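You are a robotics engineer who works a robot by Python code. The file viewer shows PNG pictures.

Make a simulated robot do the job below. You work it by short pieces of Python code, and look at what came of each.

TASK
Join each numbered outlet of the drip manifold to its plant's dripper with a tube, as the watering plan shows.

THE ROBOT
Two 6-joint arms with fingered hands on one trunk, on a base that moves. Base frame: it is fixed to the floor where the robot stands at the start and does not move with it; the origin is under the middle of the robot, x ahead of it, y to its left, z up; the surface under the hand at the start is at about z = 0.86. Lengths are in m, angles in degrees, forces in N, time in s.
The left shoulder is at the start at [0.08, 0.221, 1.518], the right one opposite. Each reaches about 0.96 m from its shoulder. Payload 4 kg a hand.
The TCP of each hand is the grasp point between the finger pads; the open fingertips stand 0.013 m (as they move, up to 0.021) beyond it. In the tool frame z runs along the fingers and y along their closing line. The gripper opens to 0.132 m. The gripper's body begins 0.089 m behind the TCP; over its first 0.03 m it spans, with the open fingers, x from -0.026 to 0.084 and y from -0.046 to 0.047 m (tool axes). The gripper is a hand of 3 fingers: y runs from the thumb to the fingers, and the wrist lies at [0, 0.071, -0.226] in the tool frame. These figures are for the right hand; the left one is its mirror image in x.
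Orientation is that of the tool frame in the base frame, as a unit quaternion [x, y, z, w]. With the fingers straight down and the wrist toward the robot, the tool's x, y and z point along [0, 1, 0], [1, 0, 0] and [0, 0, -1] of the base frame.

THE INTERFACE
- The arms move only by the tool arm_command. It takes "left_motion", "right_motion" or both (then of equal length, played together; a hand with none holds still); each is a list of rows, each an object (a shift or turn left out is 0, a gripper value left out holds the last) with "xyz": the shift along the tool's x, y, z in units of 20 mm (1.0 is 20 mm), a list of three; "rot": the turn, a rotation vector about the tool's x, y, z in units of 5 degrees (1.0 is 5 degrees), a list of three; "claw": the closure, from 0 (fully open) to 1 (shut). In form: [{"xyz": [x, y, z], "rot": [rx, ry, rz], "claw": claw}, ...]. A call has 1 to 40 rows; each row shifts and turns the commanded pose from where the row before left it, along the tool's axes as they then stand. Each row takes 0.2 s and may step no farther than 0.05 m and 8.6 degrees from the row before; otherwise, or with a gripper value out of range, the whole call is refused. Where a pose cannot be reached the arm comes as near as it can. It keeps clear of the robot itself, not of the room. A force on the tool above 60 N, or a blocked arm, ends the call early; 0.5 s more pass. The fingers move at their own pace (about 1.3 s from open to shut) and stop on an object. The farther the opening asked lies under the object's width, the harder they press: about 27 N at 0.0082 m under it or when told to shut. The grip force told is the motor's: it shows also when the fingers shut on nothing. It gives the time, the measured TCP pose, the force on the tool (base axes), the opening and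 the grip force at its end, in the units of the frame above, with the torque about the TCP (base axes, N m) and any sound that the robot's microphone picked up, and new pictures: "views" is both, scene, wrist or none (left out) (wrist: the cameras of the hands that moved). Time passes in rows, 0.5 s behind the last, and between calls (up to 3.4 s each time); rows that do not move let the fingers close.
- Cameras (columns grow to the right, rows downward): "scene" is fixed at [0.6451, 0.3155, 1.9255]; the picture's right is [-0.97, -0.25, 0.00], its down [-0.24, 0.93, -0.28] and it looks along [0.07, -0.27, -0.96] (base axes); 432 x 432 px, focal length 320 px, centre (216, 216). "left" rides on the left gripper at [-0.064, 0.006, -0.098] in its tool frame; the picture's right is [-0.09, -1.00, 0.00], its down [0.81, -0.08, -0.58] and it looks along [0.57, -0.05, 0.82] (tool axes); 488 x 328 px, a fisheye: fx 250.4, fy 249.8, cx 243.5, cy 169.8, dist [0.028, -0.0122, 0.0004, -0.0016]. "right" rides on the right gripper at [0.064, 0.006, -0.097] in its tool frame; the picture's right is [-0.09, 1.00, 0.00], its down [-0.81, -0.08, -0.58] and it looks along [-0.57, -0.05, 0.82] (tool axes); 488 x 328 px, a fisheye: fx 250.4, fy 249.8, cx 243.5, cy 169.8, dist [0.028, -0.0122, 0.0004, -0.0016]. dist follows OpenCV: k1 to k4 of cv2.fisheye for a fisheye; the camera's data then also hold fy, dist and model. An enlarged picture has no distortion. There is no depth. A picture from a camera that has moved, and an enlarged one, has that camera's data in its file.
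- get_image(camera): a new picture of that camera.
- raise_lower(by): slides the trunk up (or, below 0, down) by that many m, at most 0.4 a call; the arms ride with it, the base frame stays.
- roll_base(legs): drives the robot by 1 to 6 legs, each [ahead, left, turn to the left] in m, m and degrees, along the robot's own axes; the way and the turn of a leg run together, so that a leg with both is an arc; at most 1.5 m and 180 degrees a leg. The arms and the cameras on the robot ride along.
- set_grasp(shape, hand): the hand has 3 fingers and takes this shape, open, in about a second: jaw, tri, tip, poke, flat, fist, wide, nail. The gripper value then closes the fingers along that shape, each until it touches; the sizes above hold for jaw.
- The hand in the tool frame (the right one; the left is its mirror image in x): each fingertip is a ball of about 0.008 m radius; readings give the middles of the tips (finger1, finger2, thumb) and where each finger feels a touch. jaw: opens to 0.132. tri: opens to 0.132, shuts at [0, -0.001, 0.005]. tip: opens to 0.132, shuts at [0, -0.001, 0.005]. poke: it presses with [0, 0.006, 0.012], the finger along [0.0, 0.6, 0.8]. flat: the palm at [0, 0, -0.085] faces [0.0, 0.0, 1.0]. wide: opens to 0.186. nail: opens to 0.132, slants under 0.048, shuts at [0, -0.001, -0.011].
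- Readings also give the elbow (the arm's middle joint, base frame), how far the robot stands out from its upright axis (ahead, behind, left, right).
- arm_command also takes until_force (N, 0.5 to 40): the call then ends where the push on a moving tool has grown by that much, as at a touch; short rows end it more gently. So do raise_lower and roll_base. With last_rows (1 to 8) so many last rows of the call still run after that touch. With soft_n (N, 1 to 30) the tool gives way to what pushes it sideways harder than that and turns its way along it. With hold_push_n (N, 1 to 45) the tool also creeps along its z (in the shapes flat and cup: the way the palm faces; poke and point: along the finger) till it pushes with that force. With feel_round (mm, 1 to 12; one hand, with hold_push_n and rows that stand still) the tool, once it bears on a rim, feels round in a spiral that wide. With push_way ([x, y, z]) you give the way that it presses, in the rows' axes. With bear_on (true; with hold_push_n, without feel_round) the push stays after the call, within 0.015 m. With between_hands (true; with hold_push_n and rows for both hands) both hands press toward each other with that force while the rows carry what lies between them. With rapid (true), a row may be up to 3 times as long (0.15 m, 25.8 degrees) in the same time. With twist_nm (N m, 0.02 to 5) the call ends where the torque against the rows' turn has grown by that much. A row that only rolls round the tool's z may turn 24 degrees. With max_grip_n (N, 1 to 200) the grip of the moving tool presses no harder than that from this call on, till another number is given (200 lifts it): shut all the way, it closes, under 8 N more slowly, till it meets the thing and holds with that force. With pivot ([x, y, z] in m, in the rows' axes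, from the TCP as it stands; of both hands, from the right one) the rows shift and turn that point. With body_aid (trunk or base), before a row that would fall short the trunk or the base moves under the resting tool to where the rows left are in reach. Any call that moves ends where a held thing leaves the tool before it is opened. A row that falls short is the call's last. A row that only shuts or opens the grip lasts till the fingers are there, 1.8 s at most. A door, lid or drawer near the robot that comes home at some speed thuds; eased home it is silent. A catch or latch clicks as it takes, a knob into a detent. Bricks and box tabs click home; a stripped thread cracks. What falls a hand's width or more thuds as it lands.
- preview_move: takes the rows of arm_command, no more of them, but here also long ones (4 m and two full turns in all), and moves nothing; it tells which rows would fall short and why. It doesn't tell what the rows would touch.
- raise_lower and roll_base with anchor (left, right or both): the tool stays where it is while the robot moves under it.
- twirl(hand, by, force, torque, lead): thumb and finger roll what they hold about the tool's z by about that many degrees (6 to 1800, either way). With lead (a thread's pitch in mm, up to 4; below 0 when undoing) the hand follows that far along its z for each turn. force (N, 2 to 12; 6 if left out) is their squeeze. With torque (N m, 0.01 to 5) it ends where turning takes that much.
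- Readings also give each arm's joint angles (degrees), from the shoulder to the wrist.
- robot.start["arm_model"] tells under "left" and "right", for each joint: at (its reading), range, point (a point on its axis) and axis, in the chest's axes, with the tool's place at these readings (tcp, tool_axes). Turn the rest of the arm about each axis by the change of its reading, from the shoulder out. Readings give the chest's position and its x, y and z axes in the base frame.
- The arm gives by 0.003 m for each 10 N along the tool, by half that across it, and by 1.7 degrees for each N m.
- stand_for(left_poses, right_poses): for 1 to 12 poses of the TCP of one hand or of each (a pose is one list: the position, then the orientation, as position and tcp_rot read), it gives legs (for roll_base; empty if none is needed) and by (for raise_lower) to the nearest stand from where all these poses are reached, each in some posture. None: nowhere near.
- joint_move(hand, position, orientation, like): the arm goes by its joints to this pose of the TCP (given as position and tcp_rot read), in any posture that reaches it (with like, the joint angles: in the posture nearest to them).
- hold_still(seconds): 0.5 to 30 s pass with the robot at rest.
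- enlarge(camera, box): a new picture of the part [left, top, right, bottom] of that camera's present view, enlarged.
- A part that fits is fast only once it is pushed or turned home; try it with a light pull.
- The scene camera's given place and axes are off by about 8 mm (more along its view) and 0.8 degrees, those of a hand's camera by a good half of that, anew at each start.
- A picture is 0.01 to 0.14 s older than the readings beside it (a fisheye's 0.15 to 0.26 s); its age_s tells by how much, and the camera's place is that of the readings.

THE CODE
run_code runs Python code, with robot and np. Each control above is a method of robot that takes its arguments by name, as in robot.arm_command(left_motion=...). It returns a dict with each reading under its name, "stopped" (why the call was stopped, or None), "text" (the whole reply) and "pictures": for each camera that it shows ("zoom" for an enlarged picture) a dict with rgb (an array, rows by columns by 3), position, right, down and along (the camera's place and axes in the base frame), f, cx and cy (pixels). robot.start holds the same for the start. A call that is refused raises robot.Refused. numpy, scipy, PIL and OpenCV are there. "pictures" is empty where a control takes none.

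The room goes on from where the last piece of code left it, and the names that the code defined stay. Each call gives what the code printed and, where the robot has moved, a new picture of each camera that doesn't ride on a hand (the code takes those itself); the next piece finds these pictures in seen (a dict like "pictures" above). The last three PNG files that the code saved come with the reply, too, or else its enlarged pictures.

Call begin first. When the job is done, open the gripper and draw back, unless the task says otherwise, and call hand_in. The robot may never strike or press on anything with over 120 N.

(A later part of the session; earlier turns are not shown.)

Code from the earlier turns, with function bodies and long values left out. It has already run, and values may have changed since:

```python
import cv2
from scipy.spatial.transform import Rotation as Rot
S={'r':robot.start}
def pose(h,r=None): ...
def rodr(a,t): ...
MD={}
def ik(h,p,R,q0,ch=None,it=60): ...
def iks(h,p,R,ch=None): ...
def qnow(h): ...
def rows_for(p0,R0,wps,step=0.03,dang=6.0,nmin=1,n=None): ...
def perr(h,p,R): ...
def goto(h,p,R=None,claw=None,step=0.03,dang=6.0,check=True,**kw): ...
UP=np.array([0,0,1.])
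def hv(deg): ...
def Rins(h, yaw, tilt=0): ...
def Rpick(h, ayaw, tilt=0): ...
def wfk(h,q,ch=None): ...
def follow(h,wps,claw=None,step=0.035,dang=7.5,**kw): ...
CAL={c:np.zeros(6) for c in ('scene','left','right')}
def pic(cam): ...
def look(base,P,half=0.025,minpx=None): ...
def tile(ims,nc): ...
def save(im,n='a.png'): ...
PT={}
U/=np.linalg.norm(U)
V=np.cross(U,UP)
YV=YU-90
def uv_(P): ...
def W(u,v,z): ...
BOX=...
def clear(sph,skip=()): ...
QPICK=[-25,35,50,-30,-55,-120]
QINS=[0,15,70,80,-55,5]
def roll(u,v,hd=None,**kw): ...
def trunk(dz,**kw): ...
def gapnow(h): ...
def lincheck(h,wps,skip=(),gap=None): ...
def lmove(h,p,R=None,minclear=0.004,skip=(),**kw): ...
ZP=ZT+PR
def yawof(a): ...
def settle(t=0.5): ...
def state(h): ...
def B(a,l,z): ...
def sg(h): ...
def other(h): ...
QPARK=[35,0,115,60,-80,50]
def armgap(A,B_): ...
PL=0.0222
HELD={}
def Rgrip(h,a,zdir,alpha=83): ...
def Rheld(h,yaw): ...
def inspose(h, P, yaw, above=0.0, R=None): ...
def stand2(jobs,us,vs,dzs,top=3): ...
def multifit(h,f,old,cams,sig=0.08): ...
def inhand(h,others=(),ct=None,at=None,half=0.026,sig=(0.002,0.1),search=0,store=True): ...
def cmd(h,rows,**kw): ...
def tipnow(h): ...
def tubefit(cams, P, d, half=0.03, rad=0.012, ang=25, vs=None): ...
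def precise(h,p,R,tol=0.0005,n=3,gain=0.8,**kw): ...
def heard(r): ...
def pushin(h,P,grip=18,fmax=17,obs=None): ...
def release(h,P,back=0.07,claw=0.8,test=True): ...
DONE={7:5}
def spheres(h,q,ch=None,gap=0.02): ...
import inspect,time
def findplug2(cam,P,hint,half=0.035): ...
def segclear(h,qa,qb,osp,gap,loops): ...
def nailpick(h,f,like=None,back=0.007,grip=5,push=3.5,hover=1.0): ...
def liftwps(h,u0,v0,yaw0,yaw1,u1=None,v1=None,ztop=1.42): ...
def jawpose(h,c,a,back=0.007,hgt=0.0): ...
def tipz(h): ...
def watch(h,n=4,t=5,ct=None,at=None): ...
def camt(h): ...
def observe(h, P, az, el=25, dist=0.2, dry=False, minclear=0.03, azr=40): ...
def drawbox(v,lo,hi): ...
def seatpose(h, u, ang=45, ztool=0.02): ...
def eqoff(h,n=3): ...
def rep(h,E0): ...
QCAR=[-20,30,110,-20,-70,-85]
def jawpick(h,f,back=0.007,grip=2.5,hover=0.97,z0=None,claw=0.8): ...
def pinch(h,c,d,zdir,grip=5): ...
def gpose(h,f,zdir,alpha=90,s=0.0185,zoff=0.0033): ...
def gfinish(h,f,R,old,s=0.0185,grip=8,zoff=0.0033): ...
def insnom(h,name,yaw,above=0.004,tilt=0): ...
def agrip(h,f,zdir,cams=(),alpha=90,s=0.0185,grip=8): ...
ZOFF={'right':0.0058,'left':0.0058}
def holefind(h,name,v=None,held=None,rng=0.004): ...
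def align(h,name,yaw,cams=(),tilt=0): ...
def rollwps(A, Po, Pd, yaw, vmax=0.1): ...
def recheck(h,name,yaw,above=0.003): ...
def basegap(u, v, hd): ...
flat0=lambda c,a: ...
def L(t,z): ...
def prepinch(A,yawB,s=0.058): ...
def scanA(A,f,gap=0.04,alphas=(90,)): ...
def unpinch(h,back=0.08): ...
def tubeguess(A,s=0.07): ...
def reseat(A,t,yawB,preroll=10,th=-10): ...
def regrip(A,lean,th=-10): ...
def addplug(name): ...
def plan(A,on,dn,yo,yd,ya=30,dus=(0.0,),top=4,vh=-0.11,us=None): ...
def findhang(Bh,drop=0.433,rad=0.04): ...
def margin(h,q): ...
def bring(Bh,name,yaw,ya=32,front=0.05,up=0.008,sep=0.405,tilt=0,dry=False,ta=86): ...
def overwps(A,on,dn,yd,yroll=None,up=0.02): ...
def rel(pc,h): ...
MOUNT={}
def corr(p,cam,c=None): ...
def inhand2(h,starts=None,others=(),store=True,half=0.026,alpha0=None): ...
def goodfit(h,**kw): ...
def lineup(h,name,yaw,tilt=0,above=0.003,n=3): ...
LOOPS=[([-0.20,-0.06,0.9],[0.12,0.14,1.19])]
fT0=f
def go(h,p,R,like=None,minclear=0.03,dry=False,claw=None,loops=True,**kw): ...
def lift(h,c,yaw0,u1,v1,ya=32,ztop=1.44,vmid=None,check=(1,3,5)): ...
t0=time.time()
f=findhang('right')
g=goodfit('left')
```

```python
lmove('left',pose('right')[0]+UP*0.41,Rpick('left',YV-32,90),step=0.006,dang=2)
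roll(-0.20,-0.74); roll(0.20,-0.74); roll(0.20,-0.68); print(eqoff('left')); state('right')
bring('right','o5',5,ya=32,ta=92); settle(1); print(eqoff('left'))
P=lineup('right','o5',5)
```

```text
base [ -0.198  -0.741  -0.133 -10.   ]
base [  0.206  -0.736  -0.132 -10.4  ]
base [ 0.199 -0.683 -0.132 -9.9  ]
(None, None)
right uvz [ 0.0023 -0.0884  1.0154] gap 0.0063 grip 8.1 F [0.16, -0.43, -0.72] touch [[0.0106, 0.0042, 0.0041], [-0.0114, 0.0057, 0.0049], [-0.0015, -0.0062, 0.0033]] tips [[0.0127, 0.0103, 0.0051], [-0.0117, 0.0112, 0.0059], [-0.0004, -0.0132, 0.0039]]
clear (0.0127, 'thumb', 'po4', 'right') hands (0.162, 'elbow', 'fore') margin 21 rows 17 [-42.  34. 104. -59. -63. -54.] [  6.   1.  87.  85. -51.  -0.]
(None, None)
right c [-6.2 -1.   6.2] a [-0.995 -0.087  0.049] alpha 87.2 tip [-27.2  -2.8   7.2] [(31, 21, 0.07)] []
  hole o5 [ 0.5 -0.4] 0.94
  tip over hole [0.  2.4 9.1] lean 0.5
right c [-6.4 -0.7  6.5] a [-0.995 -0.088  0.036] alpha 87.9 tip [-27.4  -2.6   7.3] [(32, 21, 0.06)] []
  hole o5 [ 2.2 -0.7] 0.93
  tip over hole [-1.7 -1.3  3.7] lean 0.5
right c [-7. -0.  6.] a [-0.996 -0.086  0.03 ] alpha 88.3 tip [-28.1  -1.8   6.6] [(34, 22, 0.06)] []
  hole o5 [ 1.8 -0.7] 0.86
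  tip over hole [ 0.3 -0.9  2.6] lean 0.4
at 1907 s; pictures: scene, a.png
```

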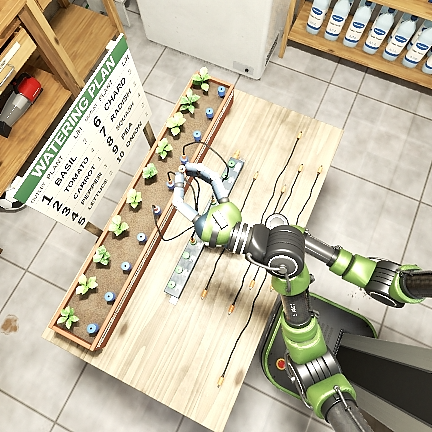

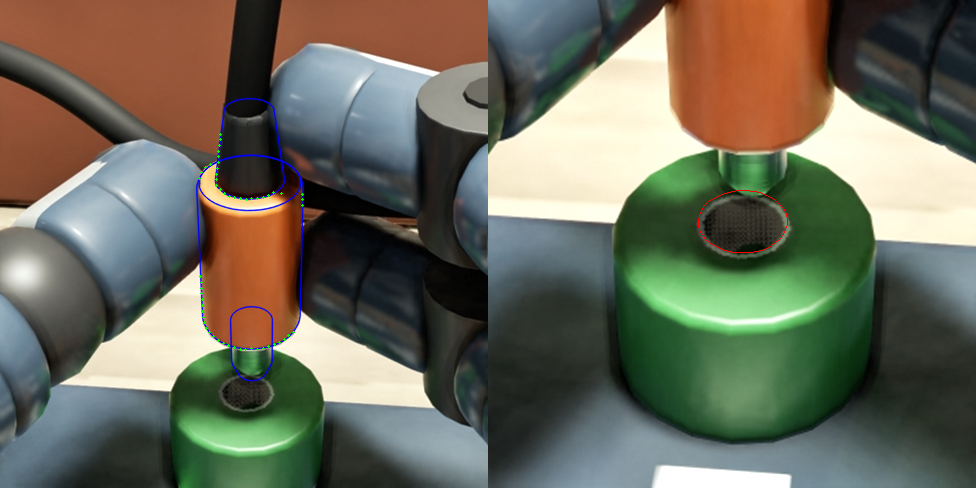

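```python
state('left'); im0=look(pic('left'),pose('left')[0],0.03)['rgb']
ok=pushin('right',P)
if ok: release('right',P,back=0.06,claw=0.82); addplug('o5')
state('left'); save(tile([im0,look(pic('left'),pose('left')[0],0.03)['rgb']],2))
```

```text
left uvz [ 0.0271 -0.0045  1.3365] gap 0.0053 grip 2.3 F [-0.21, -0.07, -0.01] touch [None, [0.0097, 0.0047, 0.0071], [0.0019, -0.0047, 0.007]] tips [[-0.0122, 0.0092, 0.0054], [0.012, 0.0106, 0.0059], [-0.0004, -0.0122, 0.0043]]
   [ 0.3 -0.6  0. ] [-0.43 -0.1  -0.41] 8.6
   [-0.8  0.1  0. ] [-0.2   0.05 -0.26] 7.7
   [ 0.8 -0.  -1.9] [-0.65  0.37  0.15] 8.4
   [-1.2  0.1 -3.2] [-0.67  0.21  2.17] 8.0
   [ 0.6 -0.8 -5.1] [-0.93  0.11  3.89] 8.1
   [ 0.9 -0.5 -5.1] [-0.07  0.41  5.25] 18.7
   [ 0.7 -0.6 -5.6] [0.13 0.9  6.65] 17.9
   [ 0.5  1.  -7.1] [0.04 0.1  8.23] 17.9
   [ 1.7  0.  -7.2] [-0.15 -0.19  9.76] 18.2
   [ 2.  -0.1 -7.6] [-0.2   0.5  10.79] 18.1
   [  0.2   0.  -10.3] [-0.37  0.52 10.44] 18.0
heard: snap
   [  0.3  -0.1 -11.3] [-0.58  0.67  8.9 ] 17.7
SNAP
right uvz [ 0.0243 -0.0039  0.922 ] gap 0.0067 grip 17.7 F [-0.58, 0.67, 8.9] touch [[0.0107, 0.0047, 0.0034], [-0.0113, 0.0061, 0.0059], [-0.0016, -0.0067, 0.0024]] tips [[0.0124, 0.0097, 0.0044], [-0.0117, 0.0115, 0.0064], [0.0005, -0.0114, 0.0028]]
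   [  0.2  -0.1 -11.2] [-0.43  0.54  7.38] 17.6
   [ -0.1   0.1 -11. ] [ 0.73 -0.76  3.28] 17.9
   [  0.3   0.5 -10.8] [ 0.89 -1.11  1.1 ] 18.0
   [  0.2   0.3 -10.3] [ 1.35  0.39 -4.64] 17.9
pull -4.64 moved 0.9
right uvz [ 0.02   -0.0636  0.9263] gap 0.0239 grip 0.0 F [-0.4, -0.1, 0.1] touch None tips [[0.0117, 0.02, 0.0046], [-0.0122, 0.0207, 0.0056], [-0.0002, -0.0214, 0.0042]]
left uvz [ 0.0266 -0.0053  1.3357] gap 0.0053 grip 2.8 F [0.2, -0.4, -1.2] touch [None, [0.01, 0.0052, 0.0077], [0.0013, -0.005, 0.0065]] tips [[-0.0122, 0.0092, 0.0054], [0.012, 0.0106, 0.0059], [-0.0004, -0.0122, 0.0043]]
at 1930 s; pictures: scene, b.png, a.png
```

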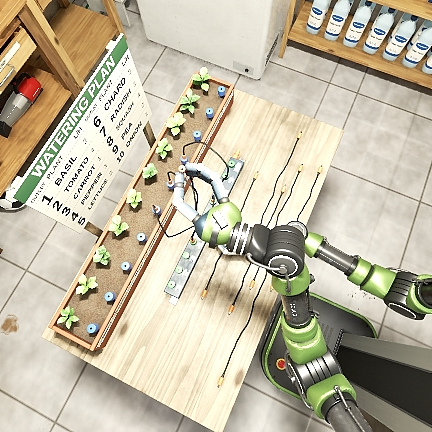

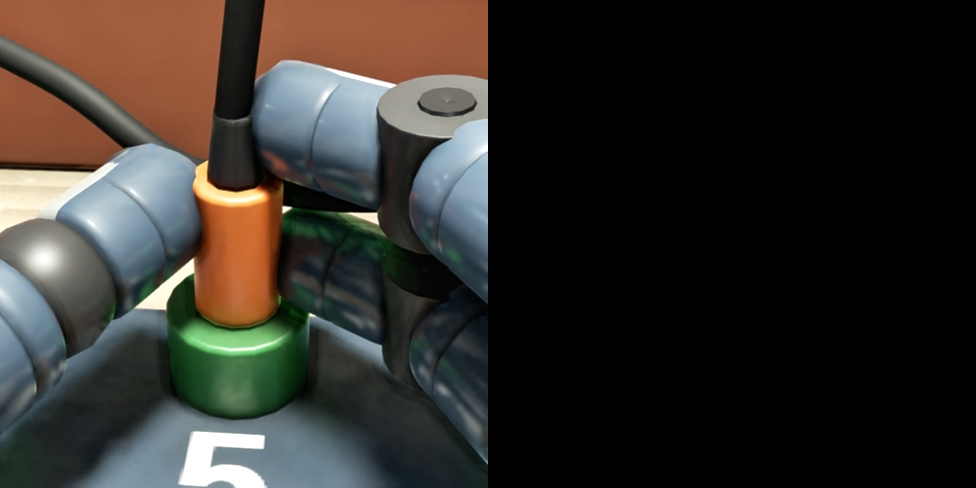

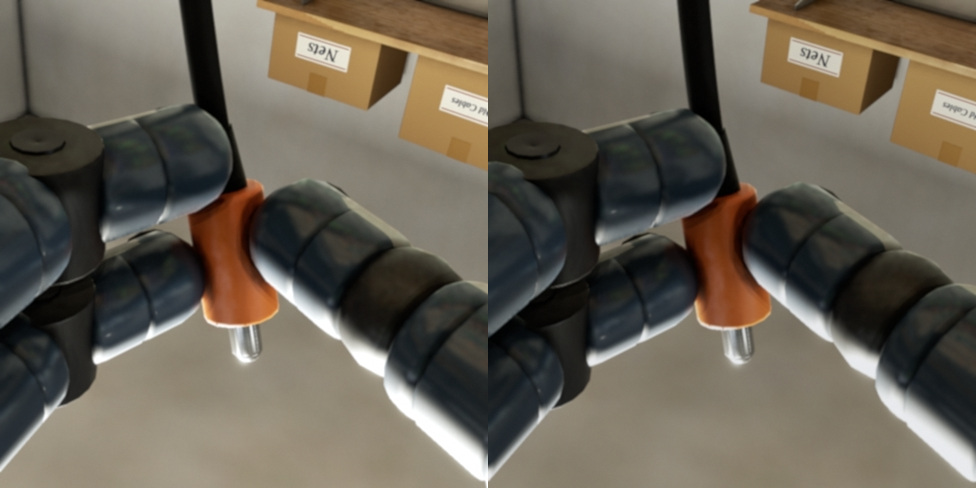

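```python
g=inhand('left',[],[0.007,0,0.008],[0.92,-0.2,-0.33],search=2,sig=(0.003,0.2)); ims=g['ims']
lmove('right',W(-0.05,-0.11,0.97),Rins('right',YV+10,0))
p,R=pose('left'); P,d=tubeguess('left',0.072); print(uv_(p),uv_(P),np.round([d@U,d@V,d[2]],2))
P=0.5*(P+p+R@HELD['left'][0]-UP*0.079)
for yb in (25,35,45):
    Rb=Rgrip('right',-UP,hv(YV+yb),90); q,e=ik('right',P,Rb,QINS); print(yb,np.round(q),e,armgap(spheres('right',q,gap=0.04),spheres('left',qnow('left'),gap=0.04)))
save(ims[0])
```

```text
left c [8.  0.1 9. ] a [ 0.938 -0.23  -0.258] alpha 105.4 tip [27.8 -4.7  3.5] [(29, 12, 0.11)] []
[ 0.0265 -0.0052  1.3356] [-0.0059  0.0121  1.2706] [-0.35  0.13 -0.93]
25 [ 16.  23. 111.  84. -84.  44.] 0.0 (0.012, 'cam', 'fing')
35 [ 18.  28. 103.  92. -93.  41.] 0.0 (0.024, 'cam', 'fing')
45 [  19.   33.   94.   99. -102.   38.] 0.0 (0.036, 'thumb', 'fing')
at 1931 s; pictures: scene, a.png
```

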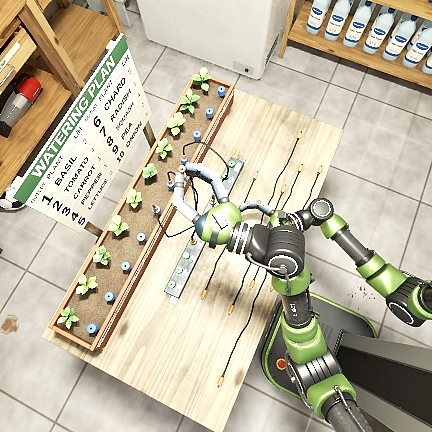

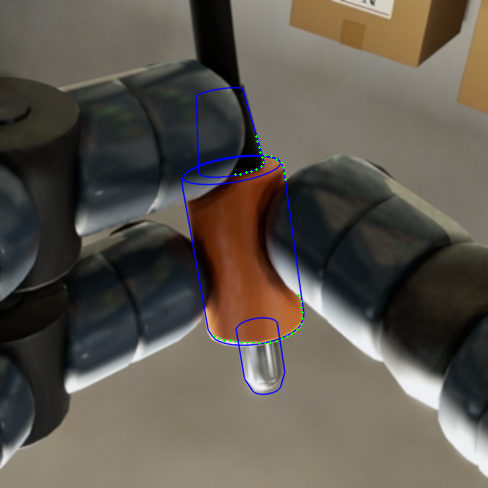

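```python
lmove('left',pose('left')[0]+UP*0.005,Rpick('left',YV-45,86),step=0.005,dang=2)
def prepinch(A,yawB,s=0.072,rad=0.016):
    Bh=other(A); P,d=tubeguess(A,s); p,R=pose(A); P=0.6*P+0.4*(p+R@HELD[A][0]-UP*(s+0.007)); d=d-UP; d/=np.linalg.norm(d); Rb=Rgrip(Bh,d,hv(yawB),90)
    go(Bh,P-Rb[:,2]*0.08,Rb,like=QINS,claw=0.6); settle(0.7)
    t=tubefit([Bh,A],P,d,rad=rad); save(tile(t['ims']+[cv2.resize(pic(Bh)['rgb'],(726,488))[:,119:607]],3)); print(eqoff(A)); return t
t=prepinch('left',YV+38)
```

```text
right [ 26 -11 100  90 -75  -1] -> [  27   28  112   96 -106   49] 5 vias, clear>= 0.029 range [-0.2  -0.12  0.98] [-0.04 -0.06  1.28]
tube [0.001  0.0044 1.2724] [-0.22 -0.05 -0.97] 0.88
(None, None)
at 1940 s; pictures: scene, a.png
```

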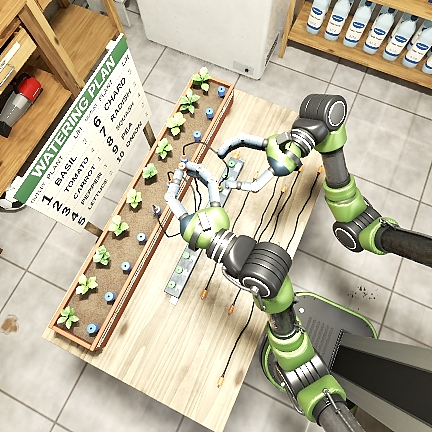

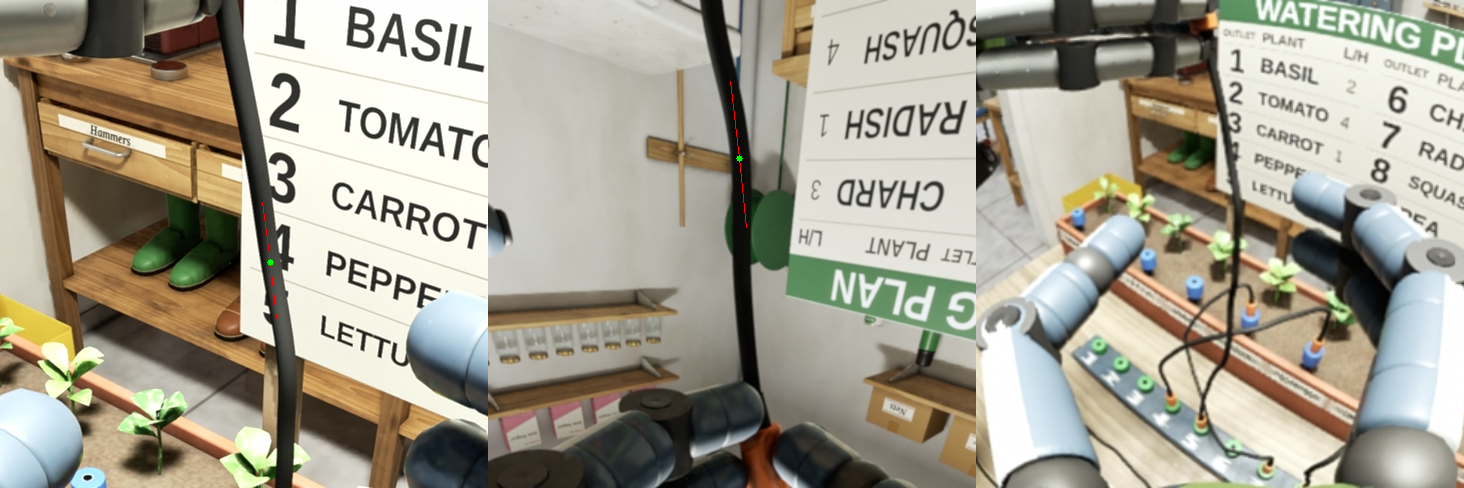

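```python
t['a']=t['a']*0.3-UP*0.7; t['a']/=np.linalg.norm(t['a'])
g=reseat('left',t,YV+38,preroll=10,th=0)
```

```text
hands (0.036, 'thumb', 'fing')
 pinch spread 16.1 3.3 (np.float64(2.958333333333333), array([5.6333, 0.8   , 2.7   ]))
hang [ 0.0271 -0.0002  1.3432] axis [ 0.365 -0.056  0.929] [(78, 36, 0.0), (1, 15, 0.17)] [-1.6 -1. ] 52 301
 plug in tool [ 2.2 -3.4  3.2] [ 0.91 -0.22 -0.36]
  fit [ 0.027  -0.0001  1.3433] [ 0.366 -0.058  0.929] [78] []
  [-38.  29. 105. -51. -51. -33.] (0.021, 'fing', 'thumb') ((0.1721, 'elbow', 'table'), 38, array([-38.,  29., 105., -51., -51., -33.]))
  fit [ 0.0274 -0.001   1.3442] [ 0.378 -0.075  0.923] [76, 78] [ 0.5 -1.1]
  left to go (tool mm) [1.1 2.2 0.4]
  fit [ 0.0276 -0.0009  1.3442] [ 0.378 -0.072  0.923] [73, 78] [ 0.2 -1.1]
  left to go (tool mm) [-0.3 -2.5 -0.5]
  fit [ 0.0272 -0.0008  1.3439] [ 0.374 -0.072  0.925] [77, 78] [ 0.4 -0.8]
  left to go (tool mm) [-1.9 -1.   0.3]
Traceback (most recent call last):
  File "code212", line 2, in <module>
    g=reseat('left',t,YV+38,preroll=10,th=0)
  File "code187", line 16, in reseat
    settle(1.0); return regrip(A,-Rb[:,1],th)
                        ~~~~~~^^^^^^^^^^^^^^^
  File "code187", line 23, in regrip
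    return gfinish(A,f,Ra,old,zoff=ZOFF[A])
  File "code161", line 9, in gfinish
    if f['rms'][0][0]<30 or np.abs(e[[0,2]]).max()>0.0018: save(tile(f['ims'],3)); raise Exception('not centred')
                                                                                   ^^^^^^^^^^^^^^^^^^^^^^^^^^^^^^
Exception: not centred
at 1977 s; pictures: scene, b.png, a.png
```

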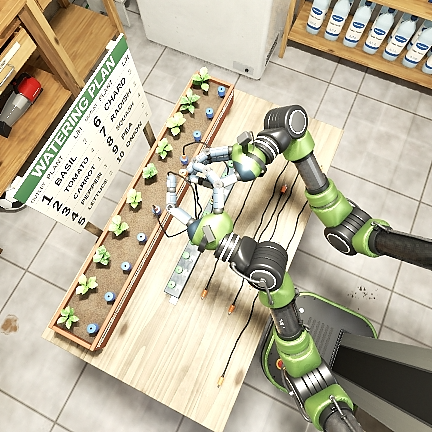

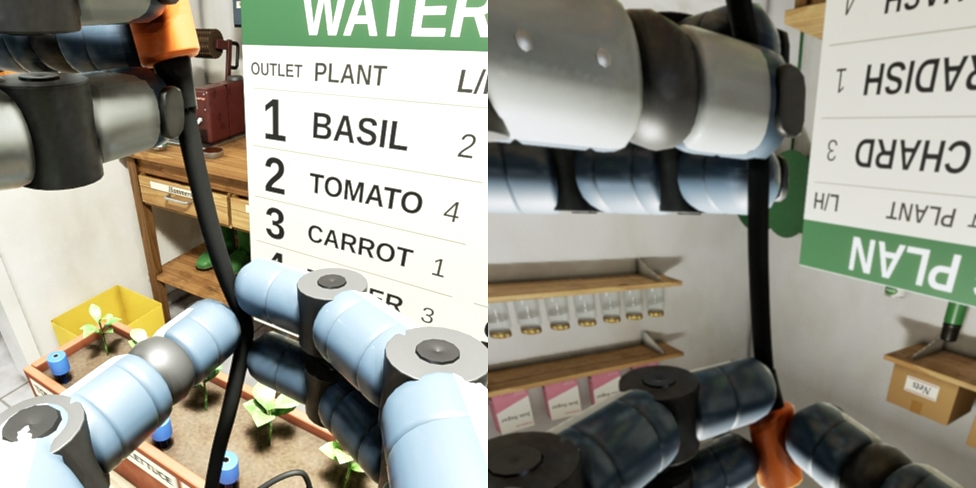

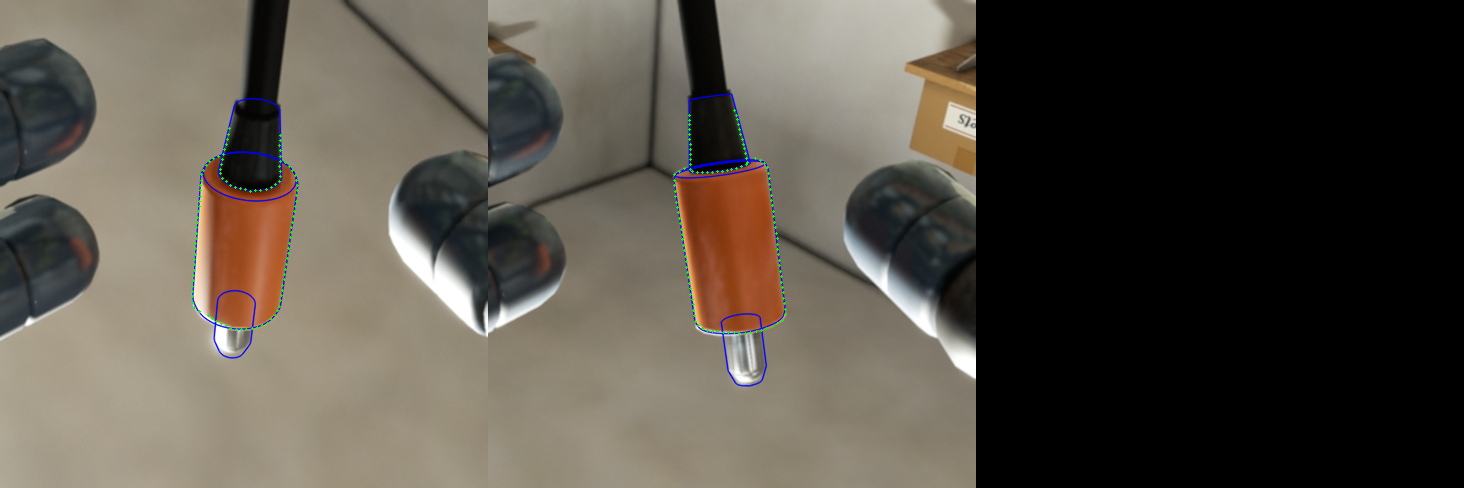

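```python
def gfinish(h,f,R,old,s=0.0185,grip=8,zoff=0.0058):
    def ap_(f,R): return f['c']+f['a']*(PL/2-s)-R@np.array([0,0,zoff])
    precise(h,ap_(f,R),R,step=0.012,dang=4,tol=0.001,n=2)
    for k in range(9):
        f=multifit(h,f,old,[h]); p,Rm=pose(h); pa=ap_(f,Rm); e=Rm.T@(pa-p); print('  left to go (tool mm)',np.round(e*1000,1))
        if np.abs(e[[0,2]]).max()<(0.001 if k<4 else 0.0014) and abs(e[1])<0.0025: break
        goto(h,p+(pa-p)*0.85,R,check=False); settle(0.7)
    else: save(tile(f['ims'],3)); raise Exception('not centred')
    ims=f['ims'][:2]
    if f['rms'][0][0]<30: save(tile(f['ims'],3)); raise Exception('poor fit')
    ct=Rm.T@(f['c']-p); at=Rm.T@f['a']; ct[1]=0.0005; at[1]=-0.06
    for k in range(4):
        cmd(h,[{'claw':c} for c in (0.74,0.78,0.82,0.85,0.88)],max_grip_n=4); cmd(h,[{'claw':1.0},{}],max_grip_n=4)
        off,d=eqoff(h)
        if off is None:
            state(h); t=S['r'].get(h+'_touch')
            if not t or t[2] is None or (t[0] is None and t[1] is None): raise Exception('fingers do not touch')
            cmd(h,[{'claw':1.0},{}],max_grip_n=6); off,d=eqoff(h)
            if off is None: state(h); raise Exception('not all fingers touch')
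        print('  touch z-offsets',np.round(d,1),'mean',round(off,1))
        if -1.4<off<1.1: break
        cmd(h,[{'claw':0.72},{}],max_grip_n=200); settle(1.0); p,Rm=pose(h); sh=np.clip(off*1.0e-3,-0.003,0.003); precise(h,p+Rm[:,2]*sh,R,tol=0.0007,n=4); ct[2]-=sh
    else: raise Exception('off the equator')
    cmd(h,[{'claw':1.0},{}],max_grip_n=grip); settle(0.5); state(h)
    HELD[h]=(ct,at/np.linalg.norm(at)); g=goodfit(h); save(tile(ims+g['ims'],3)); return g
p,R=pose('left'); f=dict(c=p+R@np.array([0.0055,-0.001,0.006]),a=R[:,0]); f=multifit('left',f,[],['left'],sig=0.03)
g=gfinish('left',f,R,[])
```

```text
fit [ 0.0271 -0.0006  1.3442] [ 0.376 -0.083  0.923] [76] []
  fit [ 0.0262 -0.0006  1.3447] [ 0.38  -0.084  0.921] [75] []
  left to go (tool mm) [0.4 1.3 0.4]
  touch z-offsets [-0.6 -1.4 -0.6] mean -0.8
left uvz [ 0.0279 -0.0037  1.3354] gap 0.0054 grip 7.9 F [-0.27, -0.3, 0.1] touch [[-0.0112, 0.0042, 0.0043], [0.0118, 0.0063, 0.0047], [-0.0002, -0.0057, 0.0043]] tips [[-0.0122, 0.0089, 0.0047], [0.0124, 0.0115, 0.0064], [-0.0004, -0.0125, 0.0044]]
left c [8.1 0.9 6.2] a [ 0.998 -0.06  -0.02 ] alpha 91.2 tip [29.2 -0.4  5.7] [(30, 19, 0.05)] []
at 1987 s; pictures: scene, a.png
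```

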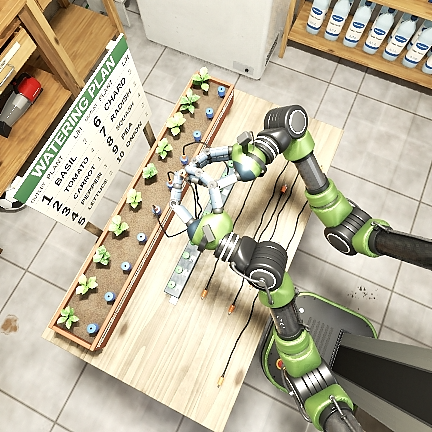

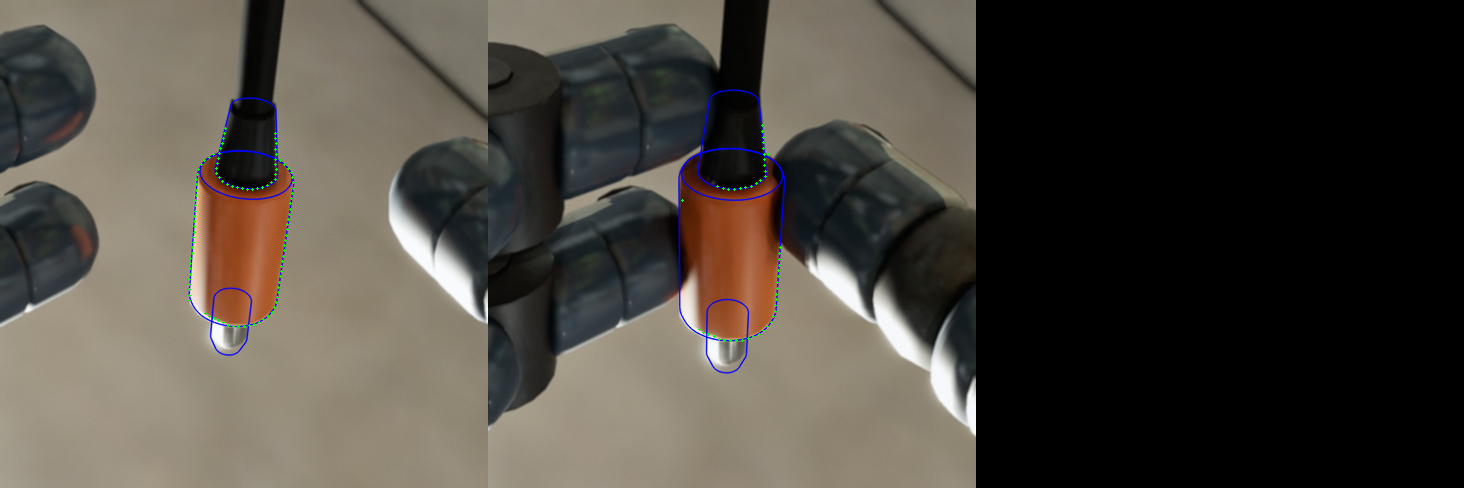

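```python
unpinch('right',0.07)
lmove('right',pose('right')[0]-U*0.04-V*0.03,Rins('right',YV+20,0))
wps=overwps('left','o5','d3',30,30)
follow('left',wps,step=0.012,dang=4); print(eqoff('left')); settle(1)
save(tile([look(pic('right'),PT['d4']-V*0.05+UP*0.03,0.18)['rgb'],cv2.resize(look(pic('scene'),PT['d4']-V*0.05,0.18)['rgb'],(488,488))],2),'b.png')
P=lineup('left','d3',-30)
```

```text
unpinch gaps (0.021, 'thumb', 'fing') (0.039, 'thumb', 'fing')
[0.0764 0.031  1.3131] [-35.  36. 105. -39. -79. -41.] 0.0 0.381
[0.1278 0.0619 1.2771] [-25.  35. 104. -14. -85. -26.] 0.0 0.361
[0.1867 0.0983 1.2271] [-13.  34.  98.  13. -84. -12.] 0.0 0.346
[0.2113 0.1    1.1771] [ -7.  30.  93.  37. -80.  -1.] 0.0 0.32
[0.2231 0.1    1.1271] [ -3.  27.  84.  62. -74.   7.] 0.0 0.292
[0.2469 0.1065 1.0752] [  0.  27.  70.  86. -71.   5.] 0.0 0.282
[0.2369 0.1239 1.0402] [ -1.  31.  58.  89. -69.  -4.] 0.0 0.266
((0.0299, 'tip', 'd3'), 30, array([ -1.,  31.,  58.,  89., -69.,  -4.]))
seated (0.0117, 'fing', 'd2') (0.0089, 'fing', 'd2') [ -1.  32.  50.  91. -69. -11.]
(np.float64(-0.8250000000000002), array([-0.4667, -2.0333, -0.4   ]))
left c [ 8.9 -1.2  5.4] a [ 0.998 -0.06  -0.021] alpha 91.2 tip [30.  -2.5  4.9] [(32, 19, 0.05)] []
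  hole d3 [-0.1 -0.3] 0.99
  tip over hole [-2.6 -3.1 18.1] lean 0.4
left c [9.9 0.9 4.7] a [ 0.998 -0.06  -0.03 ] alpha 91.7 tip [30.9 -0.4  4. ] [(34, 24, 0.07)] []
  hole d3 [-1.2  1.5] 0.99
  tip over hole [ 1.1 -0.1  2.1] lean 0.4
left c [ 8.5 -1.   5.6] a [ 0.998 -0.058 -0.039] alpha 92.2 tip [29.6 -2.2  4.8] [(31, 19, 0.03)] []
  hole d3 [ 0.5 -0.6] 0.99
  tip over hole [-2.3  1.3  3.2] lean 0.8
at 2016 s; pictures: scene, b.png, a.png
```

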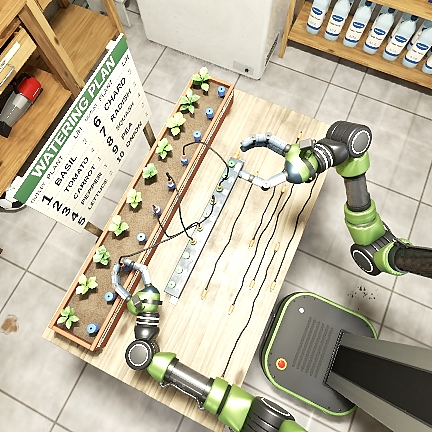

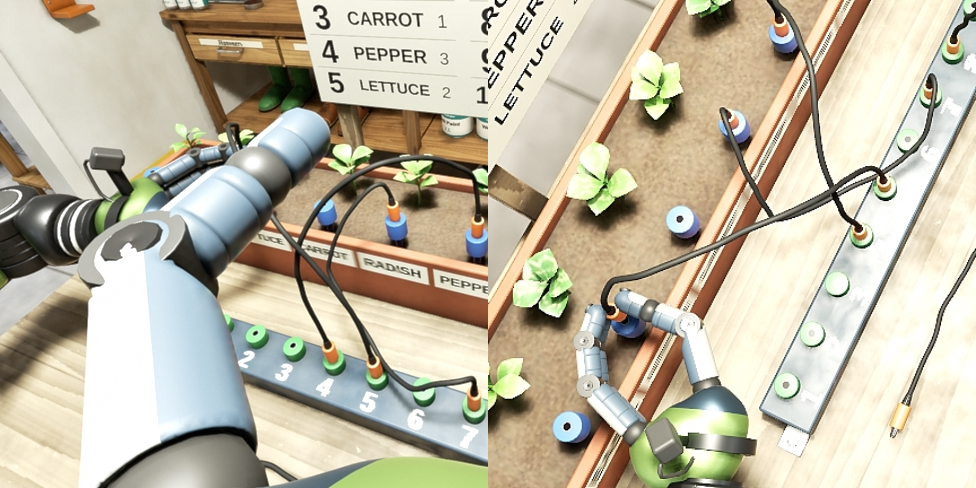

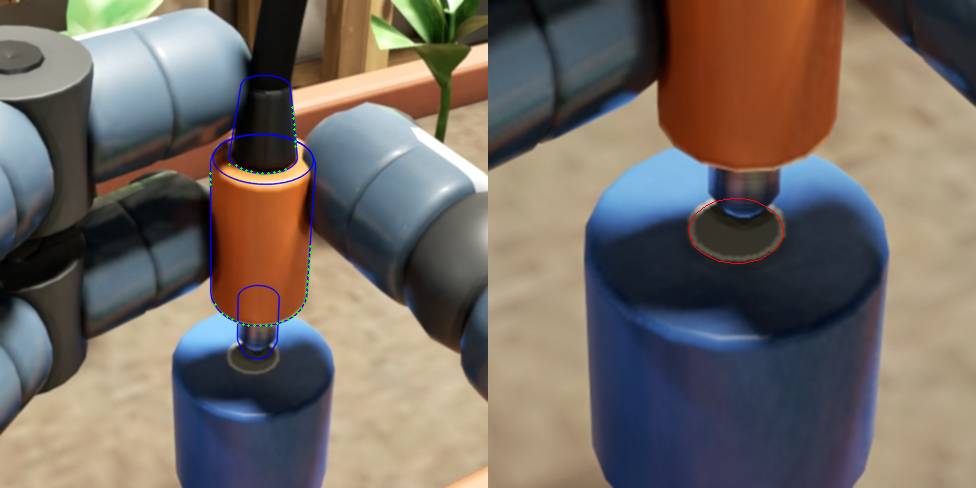

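```python
DS=[]
def corr(p,cam,c=None):
    c=CAL[cam] if c is None else c
    R=Rot.from_matrix(np.stack([p['right'],p['down'],p['along']],1)).as_matrix(); pos=np.asarray(p['position'],float); q=dict(p)
    if cam in MOUNT:
        ph,Rh=pose(cam); pos2=ph+Rh@MOUNT[cam][0]; R2=Rh@MOUNT[cam][1]; ds=np.linalg.norm(pos2-pos); da=np.degrees(np.linalg.norm(Rot.from_matrix(R2.T@R).as_rotvec())); DS.append((round(ds*1000,1),round(da,2)))
        if ds<0.006 and da<1.5: pos,R=pos2,R2
    q['position']=pos+R@c[:3]; R2=R@Rot.from_rotvec(c[3:]).as_matrix()
    q['right'],q['down'],q['along']=R2.T; q['cam']=cam; q['raw']={k:v for k,v in p.items() if k!='rgb'}
    return q
P=lineup('left','d3',-30,n=5); print(DS)
```

```text
left c [ 8.2 -0.3  5.6] a [ 0.997 -0.059 -0.044] alpha 92.5 tip [29.2 -1.5  4.7] [(28, 23, 0.06)] []
  hole d3 [-1.3 -0.6] 0.97
  tip over hole [ 1.4 -0.9  2.8] lean 0.3
left c [ 8.1 -0.3  5.4] a [ 0.997 -0.059 -0.045] alpha 92.6 tip [29.2 -1.5  4.5] [(28, 23, 0.06)] []
  hole d3 [0.5 0.1] 0.98
  tip over hole [-2.8 -0.4  3.7] lean 0.1
left c [ 8.  -0.2  5.2] a [ 0.997 -0.059 -0.042] alpha 92.4 tip [29.  -1.5  4.3] [(28, 22, 0.06)] []
  hole d3 [ 0.1 -0.1] 0.97
  tip over hole [0.1 0.1 3.1] lean 0.1
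[(np.float64(2.9), np.float64(0.1)), (np.float64(2.9), np.float64(0.1)), (np.float64(2.9), np.float64(0.1)), (np.float64(2.9), np.float64(0.1)), (np.float64(3.0), np.float64(0.15)), (np.float64(3.0), np.float64(0.15)), (np.float64(3.0), np.float64(0.15)), (np.float64(3.0), np.float64(0.15)), (np.float64(2.6), np.float64(0.14)), (np.float64(2.6), np.float64(0.14)), (np.float64(2.6), np.float64(0.14)), (np.float64(2.6), np.float64(0.14))]
at 2021 s; pictures: scene, a.png
```

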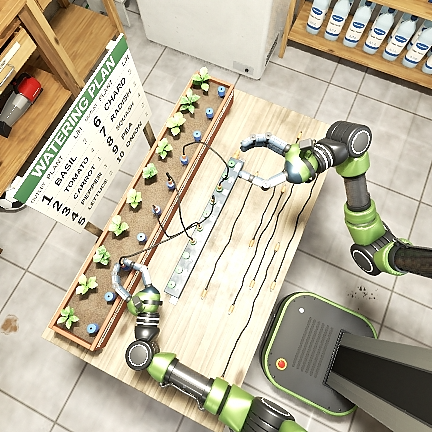

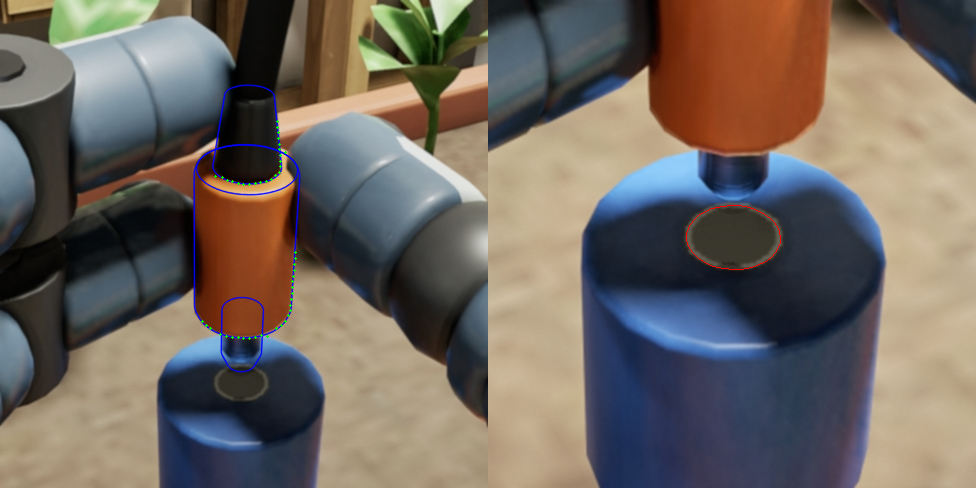

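```python
ok=pushin('left',P)
if ok:
    release('left',P,back=0.06,claw=0.82); DONE[5]=3; addplug('d3')
    lmove('left',W(0.36,-0.08,1.06),Rins('left',YV-20,0),step=0.015)
for h in ('left','right'):
    pc=robot.start['pictures'].get(h) if 'pictures' in robot.start else None
    if pc is not None:
        p,R=pose(h,robot.start); print(h,R.T@(np.array(pc['position'])-p),MOUNT[h][0])
ms=[]
for i in range(4):
    settle(2); pc=robot.get_image(camera='left')['pictures']['left']; p,R=pose('left'); ms.append(R.T@(np.array(pc['position'])-p)); print(np.round(ms[-1]*1000,1),S['r']['left_position'])
```

```text
[ 1.3 -0.7  2.1] [ 0.04 -0.17  0.2 ] 8.0
   [ 0.1  1.  -0.2] [0.14 0.26 0.24] 8.1
   [-0.3 -0.  -1.1] [ 0.12 -0.11  0.18] 7.8
   [ 0.3 -0.6 -2.4] [0.14 0.11 1.35] 7.6
   [-0.7 -0.1 -3.8] [-0.3   0.37  2.23] 7.6
   [-1.  -1.6 -5. ] [ 0.23 -0.02  4.37] 8.4
   [-0.5  0.  -4.7] [-0.12  0.02  5.19] 17.7
   [ 0.2 -0.9 -5.2] [-0.06 -0.08  7.35] 17.9
   [-0.9  0.4 -6.8] [-0.59 -0.67  8.21] 17.8
   [-1.2 -1.7 -7. ] [-0.24  0.16 10.49] 17.7
   [-1.  -1.9 -7.2] [-0.51  0.29 10.85] 18.3
   [ 0.8 -0.7 -7.4] [-0.31 -0.65 12.53] 18.1
   [  1.1  -2.  -12.6] [-0.08 -1.49 11.34] 17.7
SNAP
left uvz [0.2357 0.1265 1.0073] gap 0.0062 grip 17.7 F [-0.08, -1.49, 11.34] touch [[-0.0113, 0.0041, 0.0042], [0.0106, 0.0072, 0.0041], [0.0011, -0.0057, 0.0028]] tips [[-0.0122, 0.0089, 0.0047], [0.0118, 0.0111, 0.0063], [0.0002, -0.0121, 0.0036]]
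   [  1.1  -2.  -12.4] [ 0.38 -1.67  5.66] 17.9
   [  1.   -2.  -12.3] [ 0.7  -1.38  4.42] 17.7
   [  1.   -2.  -12.1] [ 1.08 -2.08  1.86] 18.4
   [ 0.6 -0.  -9.4] [ 0.76 -2.14  0.23] 17.8
   [ -0.4  -1.1 -10.3] [ 0.42 -2.32 -1.99] 18.5
   [-0.3  0.4 -8.2] [ 1.21 -1.72 -3.98] 17.8
pull -3.98 moved 4.4
left uvz [0.2684 0.073  1.0094] gap 0.0259 grip 0.1 F [0.1, 0.8, 0.2] touch None tips [[-0.0119, 0.0201, 0.0049], [0.0115, 0.0194, 0.005], [0.0005, -0.0211, 0.0037]]
left [-0.0646  0.007  -0.0982] [-0.0656  0.0057 -0.0985]
right [ 0.0639  0.0088 -0.0983] [ 0.0635  0.0057 -0.0965]
[-63.8   7.7 -96.1] [0.7624, 0.4254, 1.0621]
[-63.8   7.7 -96.1] [0.7624, 0.4254, 1.0621]
[-63.8   7.7 -96.1] [0.7624, 0.4254, 1.0621]
[-63.8   7.7 -96.1] [0.7624, 0.4254, 1.0621]
at 2060 s; pictures: scene, b.png
```

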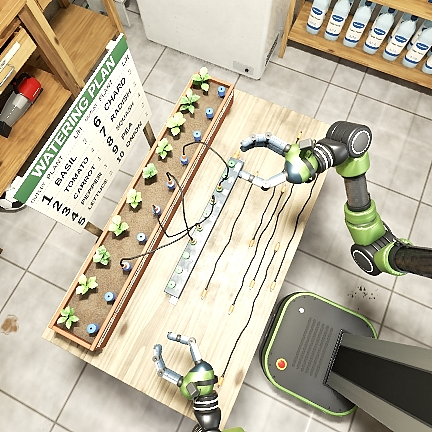

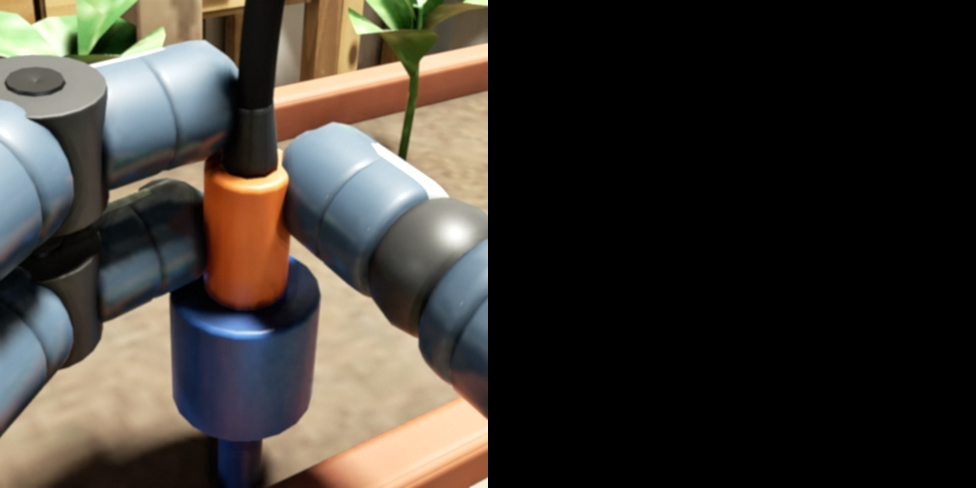

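```python
MOUNT['left']=(np.array([-0.0642,0.0062,-0.098]),MOUNT['left'][1]); MOUNT['right']=(np.array([0.0638,0.0060,-0.097]),MOUNT['right'][1])
def lineup(h,name,yaw,tilt=0,above=0.003,n=5):
    for k in range(n):
        g=goodfit(h,sig=(0.001,0.04)); hf=holefind(h,name,held=h,rng=0.006)
        if hf is None or hf['sc']<0.6:
            save(tile([g['ims'][0]]+([hf['im']] if hf else []),2)); raise Exception('hole not seen')
        P=PT[name]+hf['off']; e=(tipnow(h)-P)*1000; a=pose(h)[1]@HELD[h][1]; lean=np.degrees(np.arccos(-a[2])); print('  tip over hole',np.round(e,1),'lean %.1f'%lean)
        if np.hypot(*e[:2])<(0.8 if k<3 else 1.3) and 1<e[2]<5.5 and lean<tilt+2.5: break
        R=Rheld(h,yaw)
        if tilt: R=rodr(np.cross(UP,hv(YV+yaw)),np.radians(tilt))@R
        lmove(h,*inspose(h,P,yaw,above,R),step=0.006,minclear=0.0); settle(0.7)
    else: raise Exception('not lined up')
    save(tile([g['ims'][0],hf['im']],2)); return P
def pushin(h,P,grip=18,fmax=18,obs=None):
    snap=False; firm=False; log=[]; z0=(tipnow(h)-P)[2]*1000
    for i in range(30):
        p,R=pose(h); r0=goto(h,p-UP*0.0015,None,check=False); r=settle(0.6); e=(tipnow(h)-P)*1000; F=np.array(r[h+'_mean force']); log.append((round(e[2],1),round(F[2],1)))
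        if 'snap' in heard(r0)+heard(r): snap=True; break
        if not firm and F[2]>2.5:
            if z0-1.5*(i+1)>-2.0 and e[2]>-2.0: print('on the rim'); break
            r=cmd(h,[{'claw':1.0},{}],max_grip_n=grip); firm=True
        if F[2]>fmax or e[2]<-15: break
    print(' '.join('%.1f:%.1f'%x for x in log),np.round(F,1))
    ims=[look(pic(h),P+UP*0.008,0.03)['rgb']]
    if obs:
        z=look(pic(obs),P+UP*0.008,0.03)
        if z is not None: ims.append(z['rgb'])
    save(tile(ims,len(ims)),'b.png'); print('SNAP' if snap else 'no snap'); return snap
_gf=gfinish
def gfinish(h,f,R,old,**kw): return _gf(h,f,R,[],**kw)
def agrip(h,f,zdir,cams=(),alpha=89,s=0.0185,grip=8):
    pa,R=gpose(h,f,zdir,alpha,s,ZOFF[h])
    go(h,pa-R[:,2]*0.055+R[:,1]*0.03,R,like=QINS,claw=0.6); settle(0.7); f=multifit(h,f,[],[h]+list(cams))
    pa,R=gpose(h,f,zdir,alpha,s,ZOFF[h]); lmove(h,pa-R[:,2]*0.045,R,claw=0.68,max_grip_n=200)
    return gfinish(h,f,R,[],s=s,grip=grip,zoff=ZOFF[h])
def planpick(A,f,du=0.0,zt=1.38,top=4):
    Bh=other(A); s=sg(A); u0,v0,_=uv_(f['c']); pp,Rp=jawpose(A,f['c'],f['a']); Pt=W(u0-s*0.04+du,v0,zt)
    jobs=[(A,(pp,Rp),QPICK),(A,(pp+UP*0.1,Rp),QPICK),(A,(Pt,Rpick(A,YV+s*45,88)),QCAR),(Bh,(Pt-UP*0.075,Rins(Bh,YV-s*38,0)),QINS),(Bh,(Pt-UP*0.075-hv(YV-s*38)*0.08,Rins(Bh,YV-s*38,0)),QINS),(Bh,(Pt-UP*0.42-V*0.05,Rins(Bh,YV-s*15,0)),QINS)]
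    out=stand2(jobs,np.round(u0-s*np.arange(0.0,0.31,0.05),3),[v for v in np.round(v0-np.arange(0.52,0.71,0.03),3) if -0.86<v<-0.629],[0,-0.06,-0.12],top=top)
    for o in out: print(o)
    return out
LOOPS=[([-0.20,-0.06,0.9],[0.26,0.14,1.19])]
f=findplug2('scene',W(-0.234,-0.091,ZP),-U); fP=f
o=planpick('left',f)
```

```text
plug [-0.2411 -0.0961  0.8655] -168.4 [(31, 0, 0.31)]
at 2060 s; pictures: 3290_zoom.png
```

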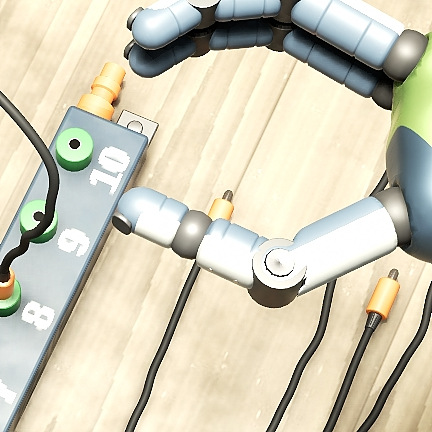

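```python
go('right',B(0.54,-0.36,1.12),Rins('right',YV+0,5),like=QPARK,claw=0.0)
f=dict(c=W(-0.234,-0.091,ZP),a=hv(YV-90)); o=planpick('left',f)
```

```text
right [ 33  14 124  92 -92  48] -> [ 41  -7 125  82 -84  32] 4 vias, clear>= 0.03 range [-0.16 -0.14  1.12] [-0.11 -0.09  1.25]
(23.3, -0.134, -0.761, -0.12, [[-31, 39, 52, -23, -57, -142, 0.18], [-31, 40, 67, -20, -72, -149, 0.234], [-24, 32, 121, -21, -66, -82, 0.213], [4, 26, 111, 84, -85, 48, 0.205], [12, 20, 122, 90, -90, 52, 0.214], [-6, -5, 91, 93, -49, -5, 0.043]])
(23.2, -0.134, -0.791, -0.12, [[-30, 46, 39, -24, -51, -141, 0.18], [-30, 45, 58, -20, -68, -149, 0.257], [-23, 34, 116, -20, -63, -82, 0.231], [4, 30, 105, 84, -84, 45, 0.222], [11, 23, 117, 89, -89, 50, 0.229], [-5, -1, 86, 94, -50, -6, 0.043]])
(21.6, -0.134, -0.731, -0.06, [[-33, 35, 49, -26, -51, -137, 0.18], [-33, 34, 68, -22, -68, -145, 0.262], [-26, 21, 125, -24, -61, -78, 0.246], [5, 17, 114, 85, -84, 41, 0.246], [13, 10, 124, 91, -91, 44, 0.262], [-6, -7, 83, 102, -50, -19, 0.044]])
(21.2, -0.184, -0.761, -0.06, [[-27, 35, 48, -23, -49, -143, 0.18], [-27, 34, 67, -19, -66, -151, 0.265], [-18, 22, 124, -15, -58, -83, 0.259], [-2, 20, 108, 81, -79, 40, 0.259], [5, 12, 120, 85, -85, 43, 0.275], [-14, -1, 77, 106, -43, -22, 0.044]])
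at 2063 s; pictures: scene
```

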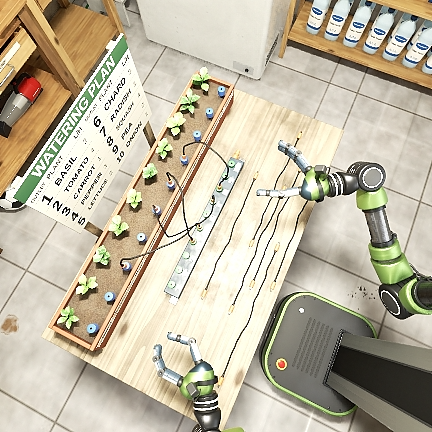

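```python
roll(0.2,-0.76); roll(-0.134,-0.755); trunk(-0.11)
go('right',B(0.54,-0.38,1.15),Rins('right',YV+0,5),like=QPARK)
f=findplug2('scene',W(-0.234,-0.091,ZP),-U); fP=f
assert f['rms'][0][0]>60
g=jawpick('left',f)
lift('left',fP['c'],yawof(fP['a'])-YV,-0.195,-0.10,ya=45,ztop=1.38,check=(2,5))
settle(1.0); t=prepinch('left',YV+38)
```

```text
base [  0.199  -0.761  -0.133 -10.2  ]
base [ -0.138  -0.751  -0.133 -10.1  ]
right [ 42  -7 126  83 -85  32] -> [ 43  -3 123  83 -86  33] 0 vias, clear>= 0.03 range [-0.52 -0.21  1.15] [-0.52 -0.21  1.15]
plug [-0.2337 -0.0907  0.8655] -88.4 [(76, 14, 0.01)]
left [ 14  -5 110  86 -75  16] -> [ -31   38   67  -21  -72 -147] 5 vias, clear>= -0.009 range [-0.24 -0.15  0.95] [ 0.02 -0.09  1.08]
plug [-0.2331 -0.0924  0.8657] -88.8 [(78, 25, 0.08)]
tips [ 9.2 10.3 10.4] [-0.1, 0.47, 1.37]
offset 2.500000000000001 [2.2    2.1333 2.8333]
left c [5.6 2.  8.7] a [ 0.995 -0.089 -0.044] alpha 92.6 tip [26.6  0.1  7.8] [(33, 13, 0.04)] []
((0.0241, 'thumb', 'manifold'), 23, array([-25.,  30., 124., -21., -69., -83.]))
2 2.941666666666667 [3.9667 1.6    3.1   ]
STOP left stopped in row 18 (left hand): the held thing left the tool; the commanded pose is now the measured one
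Traceback (most recent call last):
  File "code219", line 6, in <module>
    lift('left',fP['c'],yawof(fP['a'])-YV,-0.195,-0.10,ya=45,ztop=1.38,check=(2,5))
    ~~~~^^^^^^^^^^^^^^^^^^^^^^^^^^^^^^^^^^^^^^^^^^^^^^^^^^^^^^^^^^^^^^^^^^^^^^^^^^^
  File "code205", line 64, in lift
    follow(h,wps[i0:i+1],step=0.012,dang=3); i0=i+1; o,d=eqoff(h); print(i,o,d); assert o<3.4
    ~~~~~~^^^^^^^^^^^^^^^^^^^^^^^^^^^^^^^^^
  File "code7", line 27, in follow
    r=cmd(h,rows[i:i+40],**kw)
  File "code87", line 7, in cmd
    if 'left the tool' in r['stopped'] and not kw.get('max_grip_n')==200: raise Lost(r['stopped'])
                                                                          ^^^^^^^^^^^^^^^^^^^^^^^^
Lost: stopped in row 18 (left hand): the held thing left the tool; the commanded pose is now the measured one
at 2101 s; pictures: scene, a.png
```

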